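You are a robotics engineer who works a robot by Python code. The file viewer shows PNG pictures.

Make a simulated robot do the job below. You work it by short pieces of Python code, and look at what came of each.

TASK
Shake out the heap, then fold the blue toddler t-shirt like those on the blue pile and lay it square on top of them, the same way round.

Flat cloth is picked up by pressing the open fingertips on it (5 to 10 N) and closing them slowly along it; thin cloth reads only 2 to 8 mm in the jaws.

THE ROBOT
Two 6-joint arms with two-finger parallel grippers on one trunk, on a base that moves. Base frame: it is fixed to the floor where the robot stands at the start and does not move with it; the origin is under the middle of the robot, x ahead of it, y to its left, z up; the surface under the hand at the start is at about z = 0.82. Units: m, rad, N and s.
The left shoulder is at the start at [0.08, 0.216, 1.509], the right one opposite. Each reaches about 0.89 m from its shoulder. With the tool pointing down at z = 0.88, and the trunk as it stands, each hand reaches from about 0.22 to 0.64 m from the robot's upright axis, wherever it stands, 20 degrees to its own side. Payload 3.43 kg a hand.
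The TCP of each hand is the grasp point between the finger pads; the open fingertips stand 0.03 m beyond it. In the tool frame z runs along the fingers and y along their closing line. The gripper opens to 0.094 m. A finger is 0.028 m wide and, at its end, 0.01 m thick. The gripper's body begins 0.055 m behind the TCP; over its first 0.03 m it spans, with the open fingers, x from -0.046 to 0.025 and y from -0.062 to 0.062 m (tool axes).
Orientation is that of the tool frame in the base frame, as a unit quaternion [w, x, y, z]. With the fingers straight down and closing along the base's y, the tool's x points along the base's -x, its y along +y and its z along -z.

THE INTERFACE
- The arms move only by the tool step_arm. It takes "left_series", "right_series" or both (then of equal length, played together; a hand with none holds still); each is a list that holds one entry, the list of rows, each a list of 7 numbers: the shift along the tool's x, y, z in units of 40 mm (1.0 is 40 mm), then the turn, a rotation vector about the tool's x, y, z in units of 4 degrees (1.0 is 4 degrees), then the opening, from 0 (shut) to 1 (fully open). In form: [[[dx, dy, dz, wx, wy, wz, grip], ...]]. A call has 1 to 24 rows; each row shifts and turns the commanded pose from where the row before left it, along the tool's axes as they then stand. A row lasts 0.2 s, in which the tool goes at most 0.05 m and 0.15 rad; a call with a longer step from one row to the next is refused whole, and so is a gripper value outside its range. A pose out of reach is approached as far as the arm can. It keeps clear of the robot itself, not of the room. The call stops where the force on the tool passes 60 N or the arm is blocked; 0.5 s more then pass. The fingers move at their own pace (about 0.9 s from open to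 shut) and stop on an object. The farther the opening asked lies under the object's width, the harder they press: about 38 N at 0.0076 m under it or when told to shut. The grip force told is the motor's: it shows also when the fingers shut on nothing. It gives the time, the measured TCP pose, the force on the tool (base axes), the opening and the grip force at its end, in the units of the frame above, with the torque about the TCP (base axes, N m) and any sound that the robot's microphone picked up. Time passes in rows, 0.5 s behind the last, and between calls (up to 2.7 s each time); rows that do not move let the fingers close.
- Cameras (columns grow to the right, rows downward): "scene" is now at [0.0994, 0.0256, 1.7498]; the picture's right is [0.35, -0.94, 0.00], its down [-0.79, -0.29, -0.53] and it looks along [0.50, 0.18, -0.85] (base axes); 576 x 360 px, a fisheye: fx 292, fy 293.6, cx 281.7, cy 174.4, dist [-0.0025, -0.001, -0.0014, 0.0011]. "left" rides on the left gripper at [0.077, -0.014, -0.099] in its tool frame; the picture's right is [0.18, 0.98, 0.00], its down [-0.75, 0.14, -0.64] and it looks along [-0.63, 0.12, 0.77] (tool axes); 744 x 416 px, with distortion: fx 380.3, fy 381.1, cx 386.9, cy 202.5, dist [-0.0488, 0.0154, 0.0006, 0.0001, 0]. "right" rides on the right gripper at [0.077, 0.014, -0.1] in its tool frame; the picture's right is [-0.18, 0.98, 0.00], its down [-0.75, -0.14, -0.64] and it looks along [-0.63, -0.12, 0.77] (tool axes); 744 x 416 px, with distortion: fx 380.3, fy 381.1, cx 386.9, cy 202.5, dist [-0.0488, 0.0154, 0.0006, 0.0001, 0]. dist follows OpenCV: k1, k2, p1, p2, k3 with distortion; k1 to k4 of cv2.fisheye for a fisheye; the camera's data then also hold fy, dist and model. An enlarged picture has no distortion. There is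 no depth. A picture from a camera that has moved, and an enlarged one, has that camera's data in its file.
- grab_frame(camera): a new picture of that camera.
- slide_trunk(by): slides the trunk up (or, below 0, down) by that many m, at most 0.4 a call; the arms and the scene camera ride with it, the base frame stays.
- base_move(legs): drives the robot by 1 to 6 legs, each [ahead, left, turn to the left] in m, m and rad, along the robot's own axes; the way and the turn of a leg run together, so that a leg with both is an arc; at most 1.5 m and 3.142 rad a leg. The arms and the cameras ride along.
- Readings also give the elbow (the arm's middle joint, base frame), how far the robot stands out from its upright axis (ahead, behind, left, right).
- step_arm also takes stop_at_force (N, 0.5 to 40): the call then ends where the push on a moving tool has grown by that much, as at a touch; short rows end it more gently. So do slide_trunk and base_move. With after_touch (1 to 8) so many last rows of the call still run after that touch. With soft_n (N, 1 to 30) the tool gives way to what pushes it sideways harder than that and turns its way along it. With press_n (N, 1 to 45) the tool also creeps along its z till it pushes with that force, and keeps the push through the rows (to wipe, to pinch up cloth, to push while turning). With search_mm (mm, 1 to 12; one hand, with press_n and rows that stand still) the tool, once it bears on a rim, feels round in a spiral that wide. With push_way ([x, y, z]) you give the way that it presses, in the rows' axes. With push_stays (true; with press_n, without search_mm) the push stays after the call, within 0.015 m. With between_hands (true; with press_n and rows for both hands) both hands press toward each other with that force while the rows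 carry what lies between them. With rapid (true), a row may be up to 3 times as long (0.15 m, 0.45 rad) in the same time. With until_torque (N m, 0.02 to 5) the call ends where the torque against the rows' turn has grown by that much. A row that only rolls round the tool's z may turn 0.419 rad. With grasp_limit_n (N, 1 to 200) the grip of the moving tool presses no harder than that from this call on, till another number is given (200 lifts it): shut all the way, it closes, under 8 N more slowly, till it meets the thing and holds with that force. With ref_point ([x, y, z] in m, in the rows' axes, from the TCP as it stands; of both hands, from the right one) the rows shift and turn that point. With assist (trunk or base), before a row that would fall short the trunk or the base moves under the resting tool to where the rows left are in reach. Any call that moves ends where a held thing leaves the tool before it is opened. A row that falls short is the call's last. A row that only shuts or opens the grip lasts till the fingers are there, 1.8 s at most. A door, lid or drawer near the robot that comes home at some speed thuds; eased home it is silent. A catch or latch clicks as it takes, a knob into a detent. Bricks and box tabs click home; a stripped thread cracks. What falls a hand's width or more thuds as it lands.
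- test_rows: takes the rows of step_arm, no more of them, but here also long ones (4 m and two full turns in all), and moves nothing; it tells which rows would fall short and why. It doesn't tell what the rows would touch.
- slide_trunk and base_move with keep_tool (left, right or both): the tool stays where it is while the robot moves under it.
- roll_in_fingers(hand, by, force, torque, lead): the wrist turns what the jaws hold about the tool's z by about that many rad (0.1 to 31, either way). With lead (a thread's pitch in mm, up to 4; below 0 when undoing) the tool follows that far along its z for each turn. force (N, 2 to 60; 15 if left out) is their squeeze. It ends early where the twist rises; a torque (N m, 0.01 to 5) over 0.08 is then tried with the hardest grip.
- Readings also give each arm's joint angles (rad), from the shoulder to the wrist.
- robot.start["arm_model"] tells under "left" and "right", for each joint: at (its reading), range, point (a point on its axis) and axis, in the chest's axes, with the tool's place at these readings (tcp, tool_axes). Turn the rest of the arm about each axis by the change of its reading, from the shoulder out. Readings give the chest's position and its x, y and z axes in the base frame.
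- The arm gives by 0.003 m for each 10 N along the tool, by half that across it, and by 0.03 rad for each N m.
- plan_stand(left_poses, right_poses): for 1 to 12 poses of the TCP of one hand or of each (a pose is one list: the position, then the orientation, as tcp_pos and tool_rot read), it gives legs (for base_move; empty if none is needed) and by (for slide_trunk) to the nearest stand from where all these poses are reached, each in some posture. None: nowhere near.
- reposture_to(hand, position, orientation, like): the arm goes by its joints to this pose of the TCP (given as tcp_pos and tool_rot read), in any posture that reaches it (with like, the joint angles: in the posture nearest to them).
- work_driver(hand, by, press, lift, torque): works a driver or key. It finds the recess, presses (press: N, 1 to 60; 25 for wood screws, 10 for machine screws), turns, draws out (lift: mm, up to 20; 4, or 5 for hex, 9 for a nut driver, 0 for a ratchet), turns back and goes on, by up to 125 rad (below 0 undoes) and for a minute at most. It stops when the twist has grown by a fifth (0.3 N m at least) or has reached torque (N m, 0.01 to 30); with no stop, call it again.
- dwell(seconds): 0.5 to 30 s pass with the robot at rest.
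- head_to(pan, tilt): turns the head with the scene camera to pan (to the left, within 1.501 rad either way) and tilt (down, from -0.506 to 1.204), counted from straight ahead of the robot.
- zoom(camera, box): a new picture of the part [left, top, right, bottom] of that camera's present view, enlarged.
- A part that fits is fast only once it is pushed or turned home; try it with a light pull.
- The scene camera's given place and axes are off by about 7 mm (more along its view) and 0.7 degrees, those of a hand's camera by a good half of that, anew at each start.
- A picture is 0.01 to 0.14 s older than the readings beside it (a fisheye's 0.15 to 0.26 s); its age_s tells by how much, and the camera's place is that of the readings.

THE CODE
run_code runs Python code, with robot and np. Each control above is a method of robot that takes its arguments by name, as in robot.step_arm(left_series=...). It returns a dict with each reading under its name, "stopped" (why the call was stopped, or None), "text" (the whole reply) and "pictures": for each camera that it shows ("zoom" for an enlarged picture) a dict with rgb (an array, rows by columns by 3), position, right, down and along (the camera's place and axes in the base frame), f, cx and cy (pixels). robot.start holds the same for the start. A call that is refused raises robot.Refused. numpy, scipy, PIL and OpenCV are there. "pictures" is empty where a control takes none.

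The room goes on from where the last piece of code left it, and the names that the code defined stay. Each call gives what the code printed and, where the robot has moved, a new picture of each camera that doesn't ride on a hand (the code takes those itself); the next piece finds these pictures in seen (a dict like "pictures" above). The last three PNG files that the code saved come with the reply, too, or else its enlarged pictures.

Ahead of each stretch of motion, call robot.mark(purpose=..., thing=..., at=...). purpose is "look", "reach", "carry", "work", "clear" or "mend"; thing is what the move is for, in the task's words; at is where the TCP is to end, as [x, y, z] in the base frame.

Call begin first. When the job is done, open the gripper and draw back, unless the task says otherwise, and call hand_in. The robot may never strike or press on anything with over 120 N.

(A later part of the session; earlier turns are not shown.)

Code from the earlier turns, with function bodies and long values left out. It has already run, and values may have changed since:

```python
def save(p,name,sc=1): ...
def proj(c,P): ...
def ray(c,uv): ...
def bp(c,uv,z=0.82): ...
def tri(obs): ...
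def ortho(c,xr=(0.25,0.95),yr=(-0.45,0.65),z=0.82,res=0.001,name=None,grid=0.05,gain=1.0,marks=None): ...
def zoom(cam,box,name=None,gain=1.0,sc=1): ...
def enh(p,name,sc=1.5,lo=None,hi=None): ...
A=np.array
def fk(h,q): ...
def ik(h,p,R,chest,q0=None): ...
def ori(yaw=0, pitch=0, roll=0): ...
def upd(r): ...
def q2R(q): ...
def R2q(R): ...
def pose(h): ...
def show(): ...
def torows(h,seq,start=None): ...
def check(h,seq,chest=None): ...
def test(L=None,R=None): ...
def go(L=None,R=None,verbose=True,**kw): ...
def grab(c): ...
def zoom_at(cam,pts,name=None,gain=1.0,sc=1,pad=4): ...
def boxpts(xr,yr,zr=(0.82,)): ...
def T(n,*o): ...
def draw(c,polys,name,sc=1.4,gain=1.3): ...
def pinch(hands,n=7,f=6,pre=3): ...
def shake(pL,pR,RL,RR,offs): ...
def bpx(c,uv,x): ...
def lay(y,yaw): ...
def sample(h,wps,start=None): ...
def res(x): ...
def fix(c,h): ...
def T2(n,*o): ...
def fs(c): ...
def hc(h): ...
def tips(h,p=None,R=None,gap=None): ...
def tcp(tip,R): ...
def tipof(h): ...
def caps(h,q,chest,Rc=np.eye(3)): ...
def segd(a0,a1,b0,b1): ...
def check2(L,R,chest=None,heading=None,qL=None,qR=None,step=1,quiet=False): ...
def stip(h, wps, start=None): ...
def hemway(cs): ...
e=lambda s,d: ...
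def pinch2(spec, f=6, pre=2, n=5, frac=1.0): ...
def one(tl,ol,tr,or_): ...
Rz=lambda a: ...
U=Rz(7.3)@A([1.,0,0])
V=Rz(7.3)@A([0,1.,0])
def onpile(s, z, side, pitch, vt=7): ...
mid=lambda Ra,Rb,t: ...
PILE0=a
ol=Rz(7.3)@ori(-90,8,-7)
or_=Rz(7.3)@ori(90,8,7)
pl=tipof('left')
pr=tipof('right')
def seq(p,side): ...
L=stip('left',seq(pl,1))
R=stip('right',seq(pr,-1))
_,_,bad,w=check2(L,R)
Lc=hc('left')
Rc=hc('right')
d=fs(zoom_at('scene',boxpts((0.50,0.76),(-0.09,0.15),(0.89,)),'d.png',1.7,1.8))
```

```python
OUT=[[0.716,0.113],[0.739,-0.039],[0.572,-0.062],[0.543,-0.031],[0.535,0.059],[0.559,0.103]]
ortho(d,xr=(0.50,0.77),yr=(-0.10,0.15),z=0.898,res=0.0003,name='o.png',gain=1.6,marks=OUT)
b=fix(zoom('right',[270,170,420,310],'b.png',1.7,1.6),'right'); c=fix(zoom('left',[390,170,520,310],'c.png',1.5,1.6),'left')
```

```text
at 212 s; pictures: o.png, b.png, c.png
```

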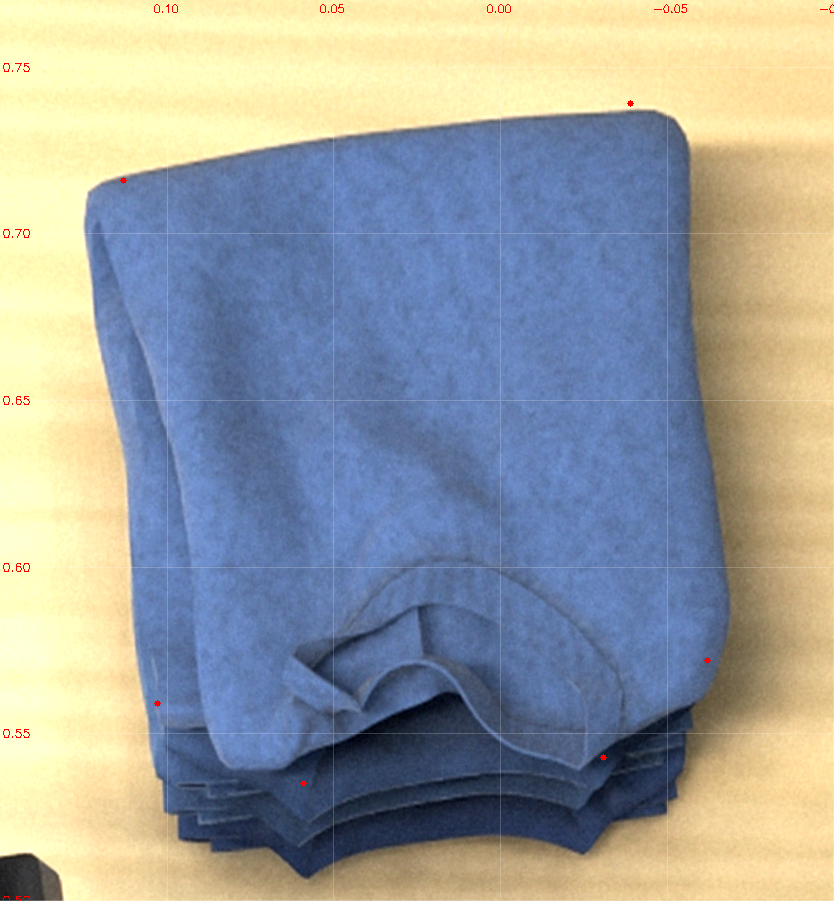

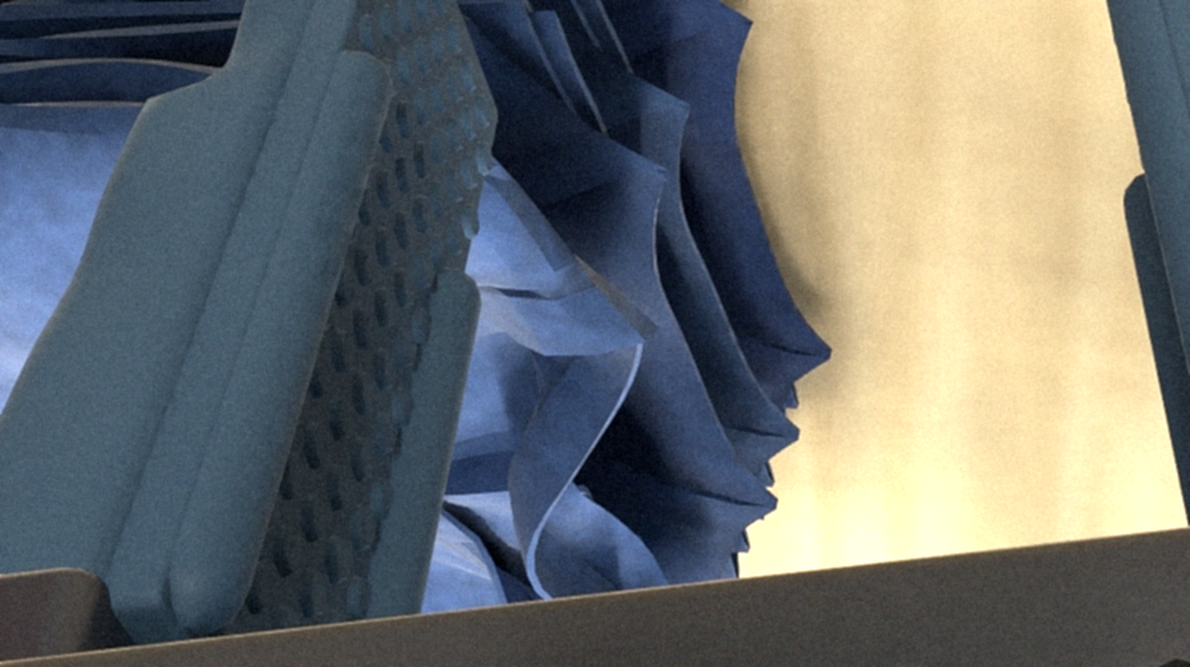

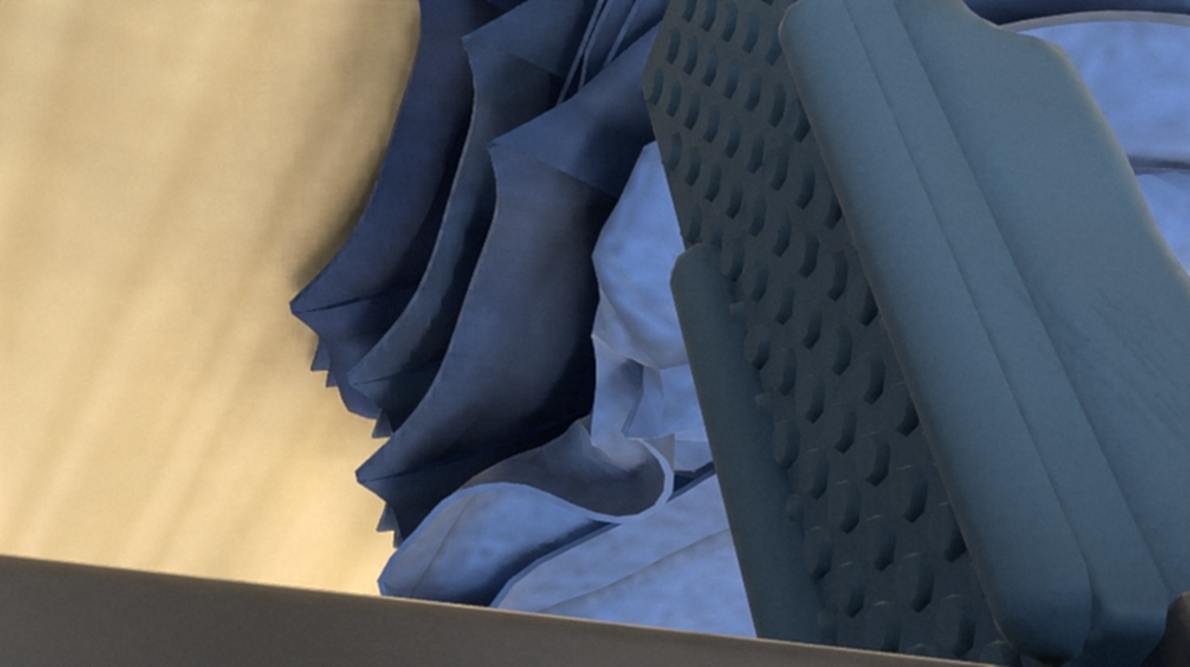

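```python
T('collar fold L',(c,(595,335),1.6),(d,(457,700),1.8)); T('back collar top',(c,(672,470),1.6),(d,(520,650),1.8))
robot.mark(purpose='work',thing='stroke the left corner of the collar flat',at=[0.515,0.05,0.925])
o=Rz(7.3)@ori(-90,10,0)
L=stip('left',[(6,[0.565,0.055,0.94],o,0.15),(3,[0.591,0.040,0.916],o,0.15),(2,[0.586,0.040,0.901],o,0.15),(4,[0.555,0.044,0.896],o,0.15),(4,[0.518,0.050,0.893],o,0.15),(3,[0.49,0.065,0.915],o,0.3),(5,[0.45,0.155,0.95],Rz(7.3)@ori(-90,12,-4),0.6)])
check('left',L); go(L)
d=fs(zoom_at('scene',boxpts((0.50,0.76),(-0.09,0.15),(0.89,)),'d.png',1.7,1.8))
ortho(d,xr=(0.50,0.77),yr=(-0.10,0.15),z=0.898,res=0.0003,name='o.png',gain=1.6,marks=OUT)
c=fix(zoom('left',[370,100,700,310],'c.png',1.5,1.6),'left')
```

```text
collar fold L [0.557  0.0418 0.8944] [(5.3, 0.5), (1.0, 2.5)]
back collar top [0.5692 0.0267 0.9083] [(-10.0, -0.7), (-2.2, -4.8)]
left n 27 max step 0.031200000000000002 max turn 0.016 bad [] q [-0.38 -0.38  0.    2.13 -0.04 -1.54 -1.07]
left [0.4435 0.1566 0.9793] z [ 0.21 -0.04 -0.98] y [0.97 0.13 0.21] F [0.9, -0.8, -0.1] gap 0.0566 gf 0.1
right [ 0.4949 -0.1466  0.9797] z [ 0.2   0.09 -0.98] y [-0.97 -0.11 -0.21] F [0.3, 1.0, -0.6] gap 0.0558 gf 0.0
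t 218.5 stopped None base [0.118, 0.0309, 0.008] chest [0.1169, 0.0273, 1.5079]
at 219 s; pictures: scene, d.png, o.png, c.png
```

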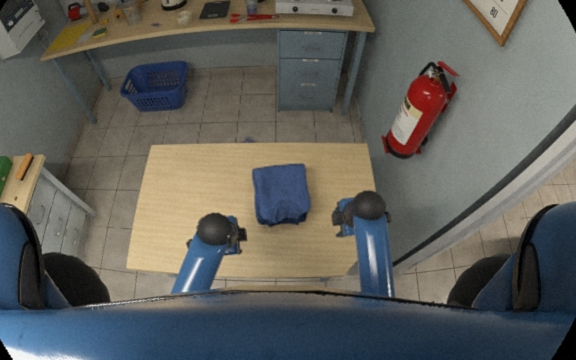

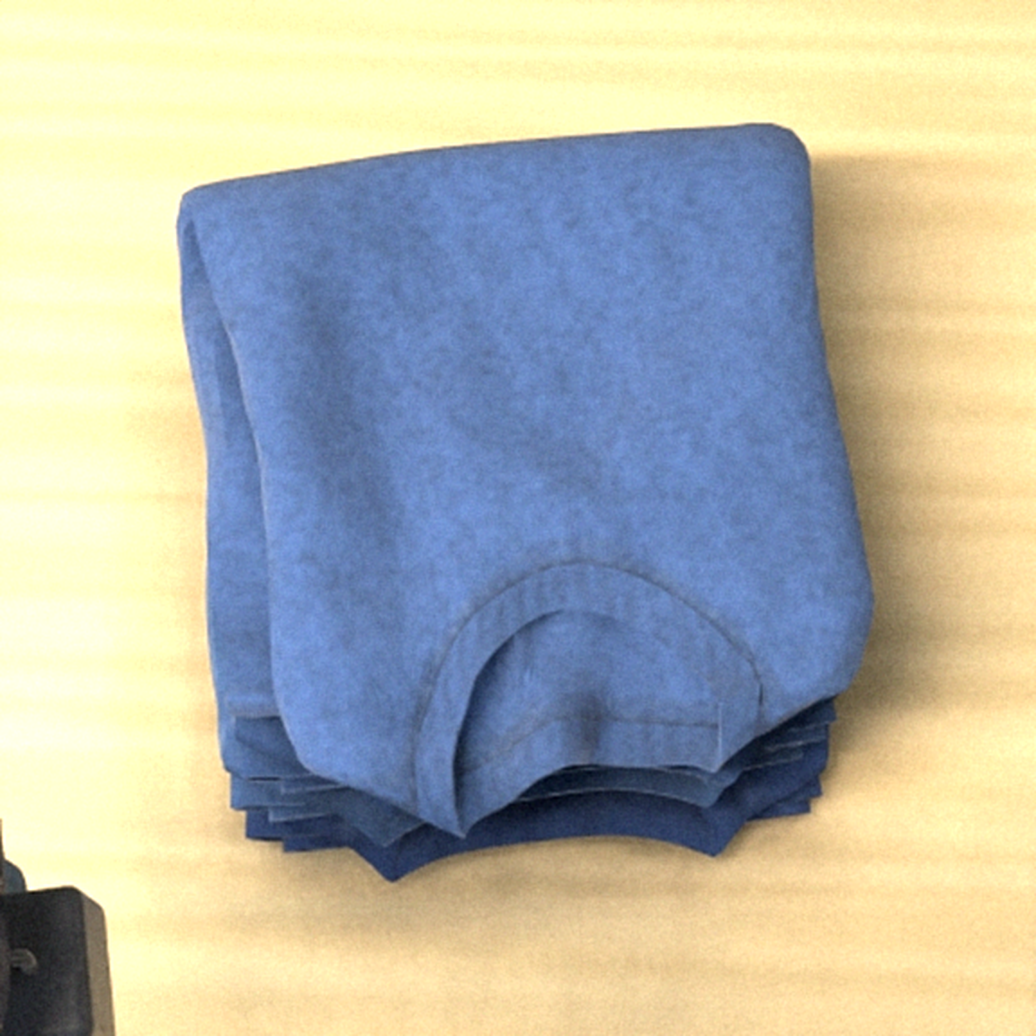

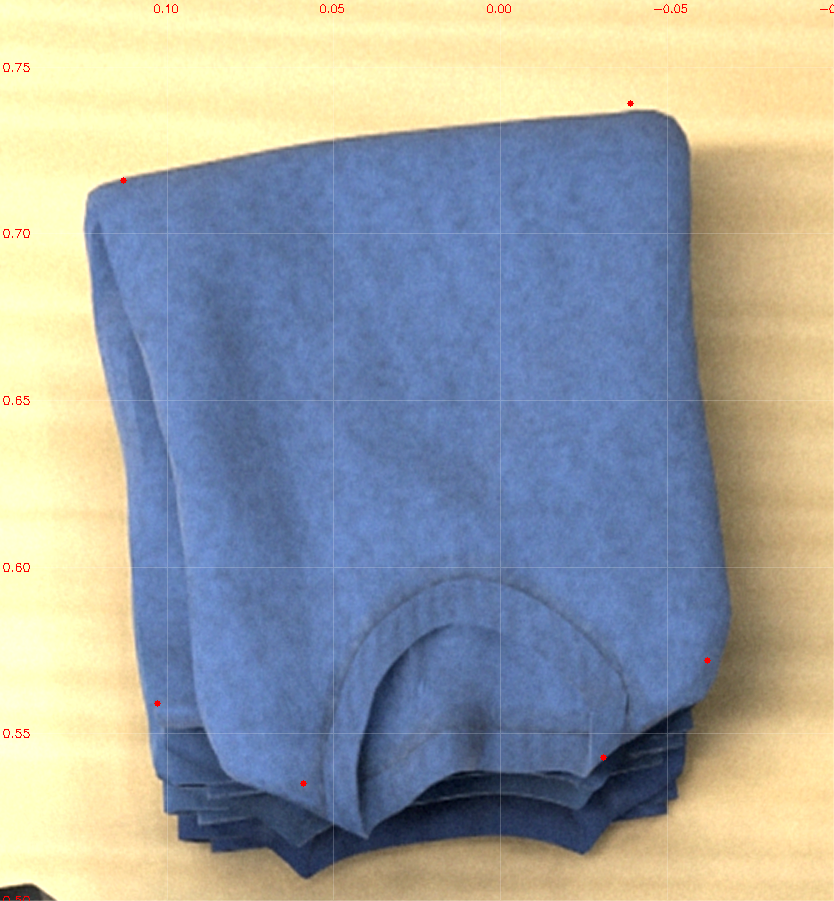

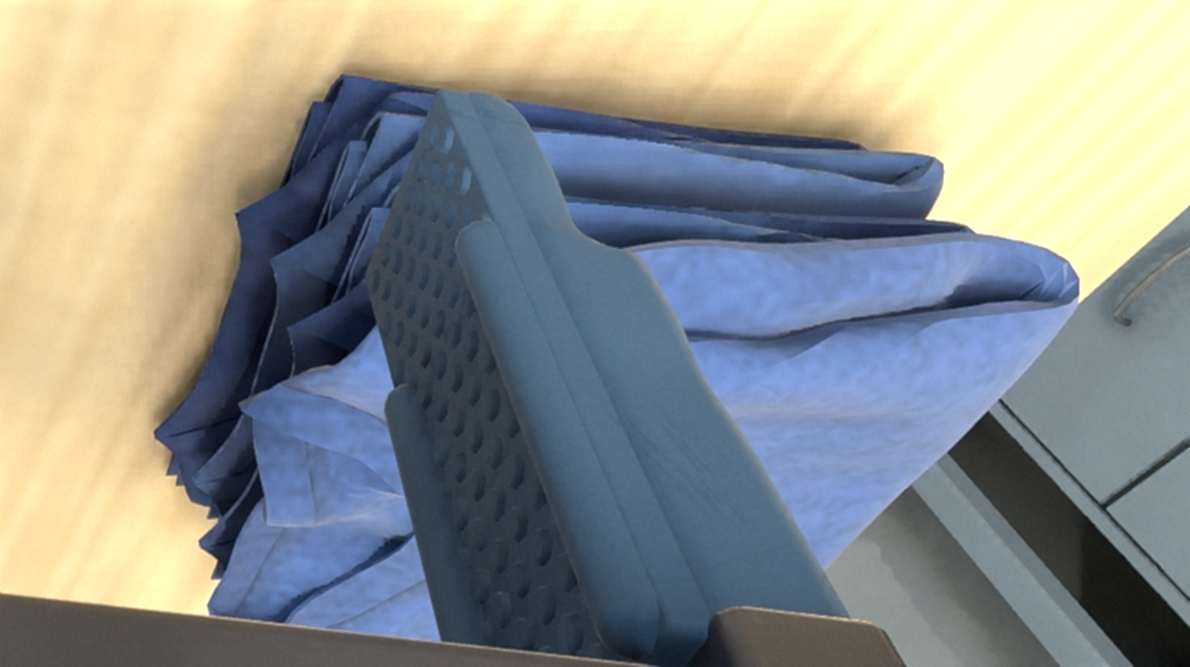

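```python
robot.mark(purpose='clear',thing='blue pile with the folded t-shirt',at=[0.43,0.20,1.03])
L=sample('left',[(5,[0.43,0.20,1.03],Rz(7.3)@ori(-90,20,0),1.0)]); R=sample('right',[(5,[0.45,-0.17,1.03],Rz(7.3)@ori(90,20,0),1.0)])
_,_,bad,w=check2(L,R)
if not bad: go(L,R)
d=fs(zoom_at('scene',boxpts((0.50,0.76),(-0.09,0.15),(0.89,)),'d.png',1.6,1.6))
raw=ortho(d,xr=(0.50,0.77),yr=(-0.10,0.15),z=0.896,res=0.0003,name='o.png',gain=1.6,marks=OUT)
print('pile bottom collar tips now',bp(d,A((393,881))/1.8,0.828),bp(d,A((716,856))/1.8,0.826),'before',bp(PILE0,A((392,773))/1.6,0.828),bp(PILE0,A((568,760))/1.6,0.826))
draw(hc('right'),[],'r.png',gain=1.4)
```

```text
n 5 step 0.019 turn 0.031 dq 0.07 bad [] clear (0.194, 0, 'box', 'box') qL [-0.31 -0.5   0.    2.35 -0.14 -1.53 -1.15] qR [-0.04 -0.47  0.    2.33  0.03 -1.51 -1.65]
left [0.4298 0.2003 1.0306] z [ 0.34  0.04 -0.94] y [0.93 0.13 0.34] F [2.0, 0.3, 0.6] gap 0.0936 gf 0.1
right [ 0.4502 -0.1705  1.0302] z [ 0.34  0.05 -0.94] y [-0.93 -0.12 -0.34] F [1.3, -0.7, -1.1] gap 0.0939 gf 0.1
t 220.1 stopped None base [0.118, 0.0309, 0.008] chest [0.1175, 0.0272, 1.5079]
pile bottom collar tips now [0.5315 0.0609 0.828 ] [ 0.54   -0.0293  0.826 ] before [0.5314 0.0609 0.828 ] [ 0.5396 -0.0289  0.826 ]
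at 220 s; pictures: scene, d.png, o.png, r.png
```

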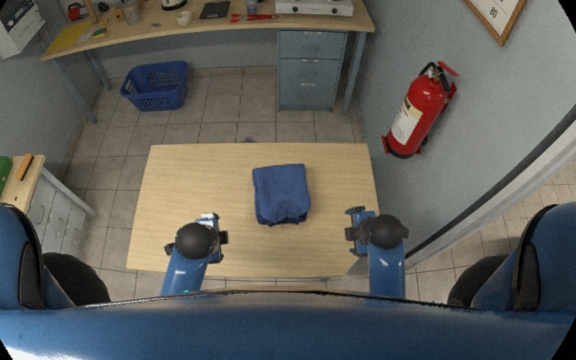

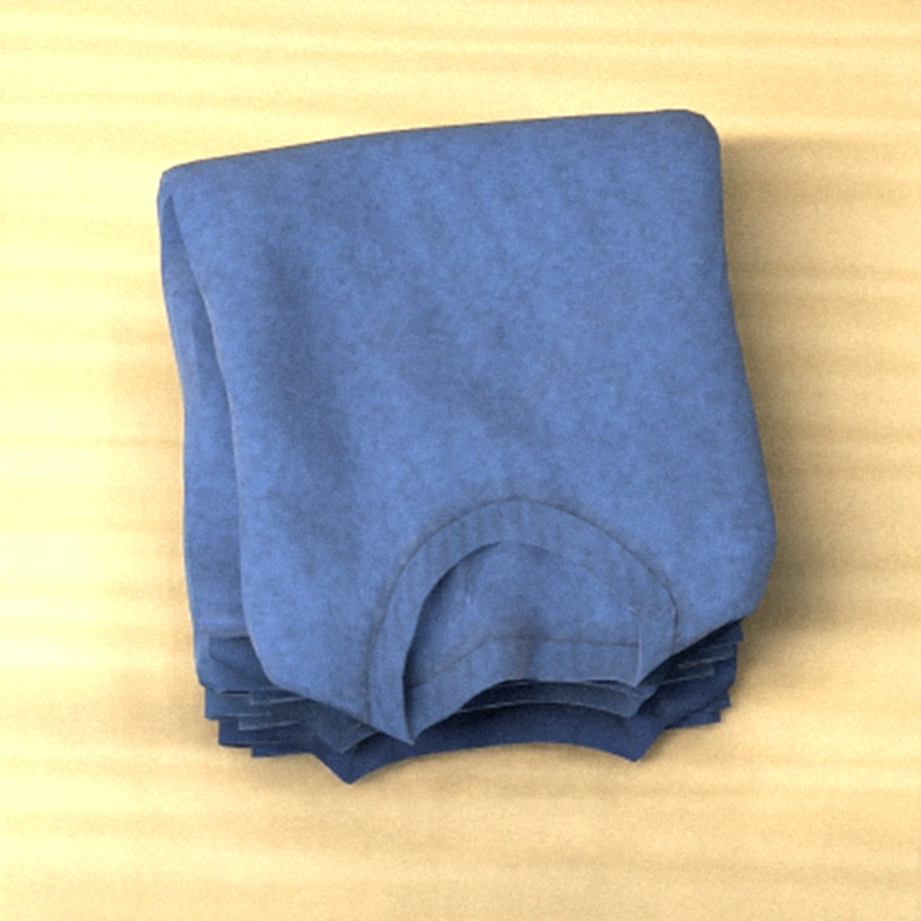

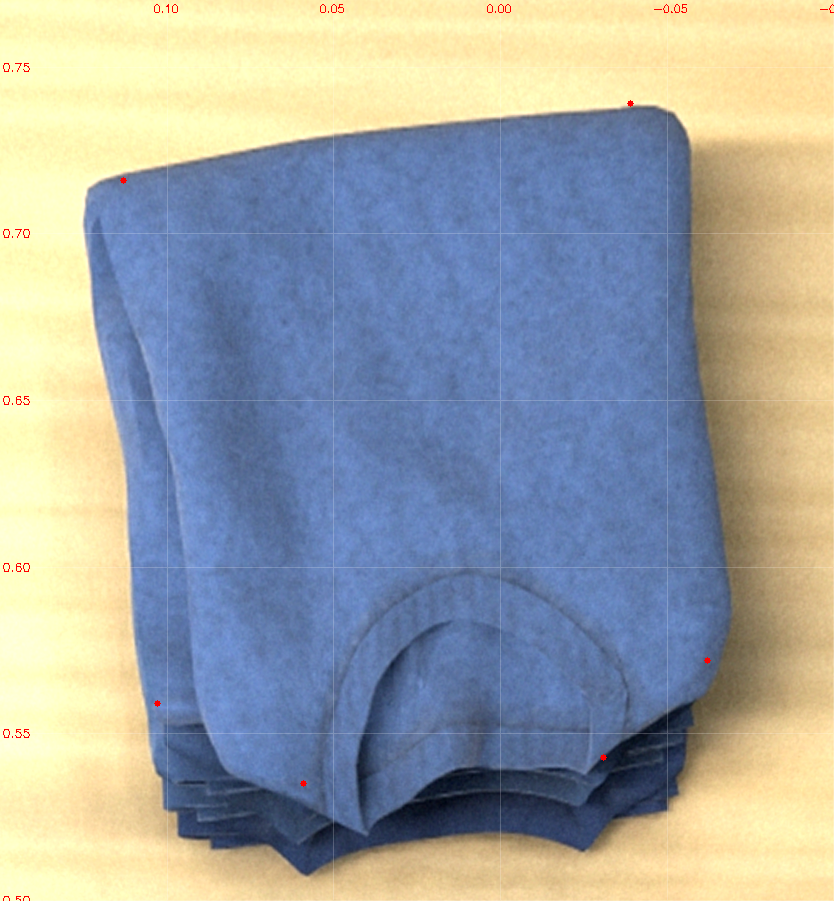

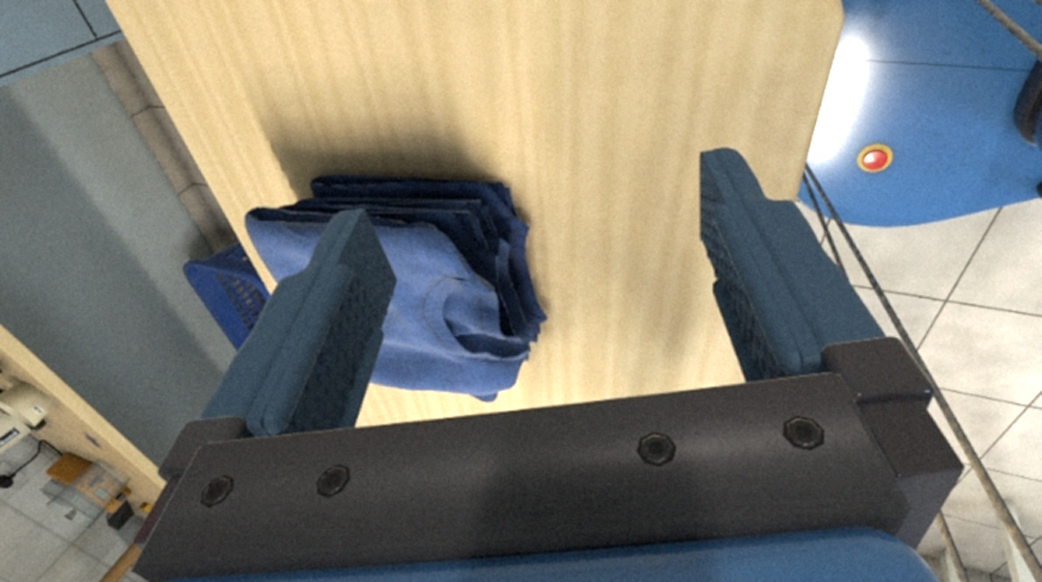

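Request:
hand_in()

```text
Handed in.
```

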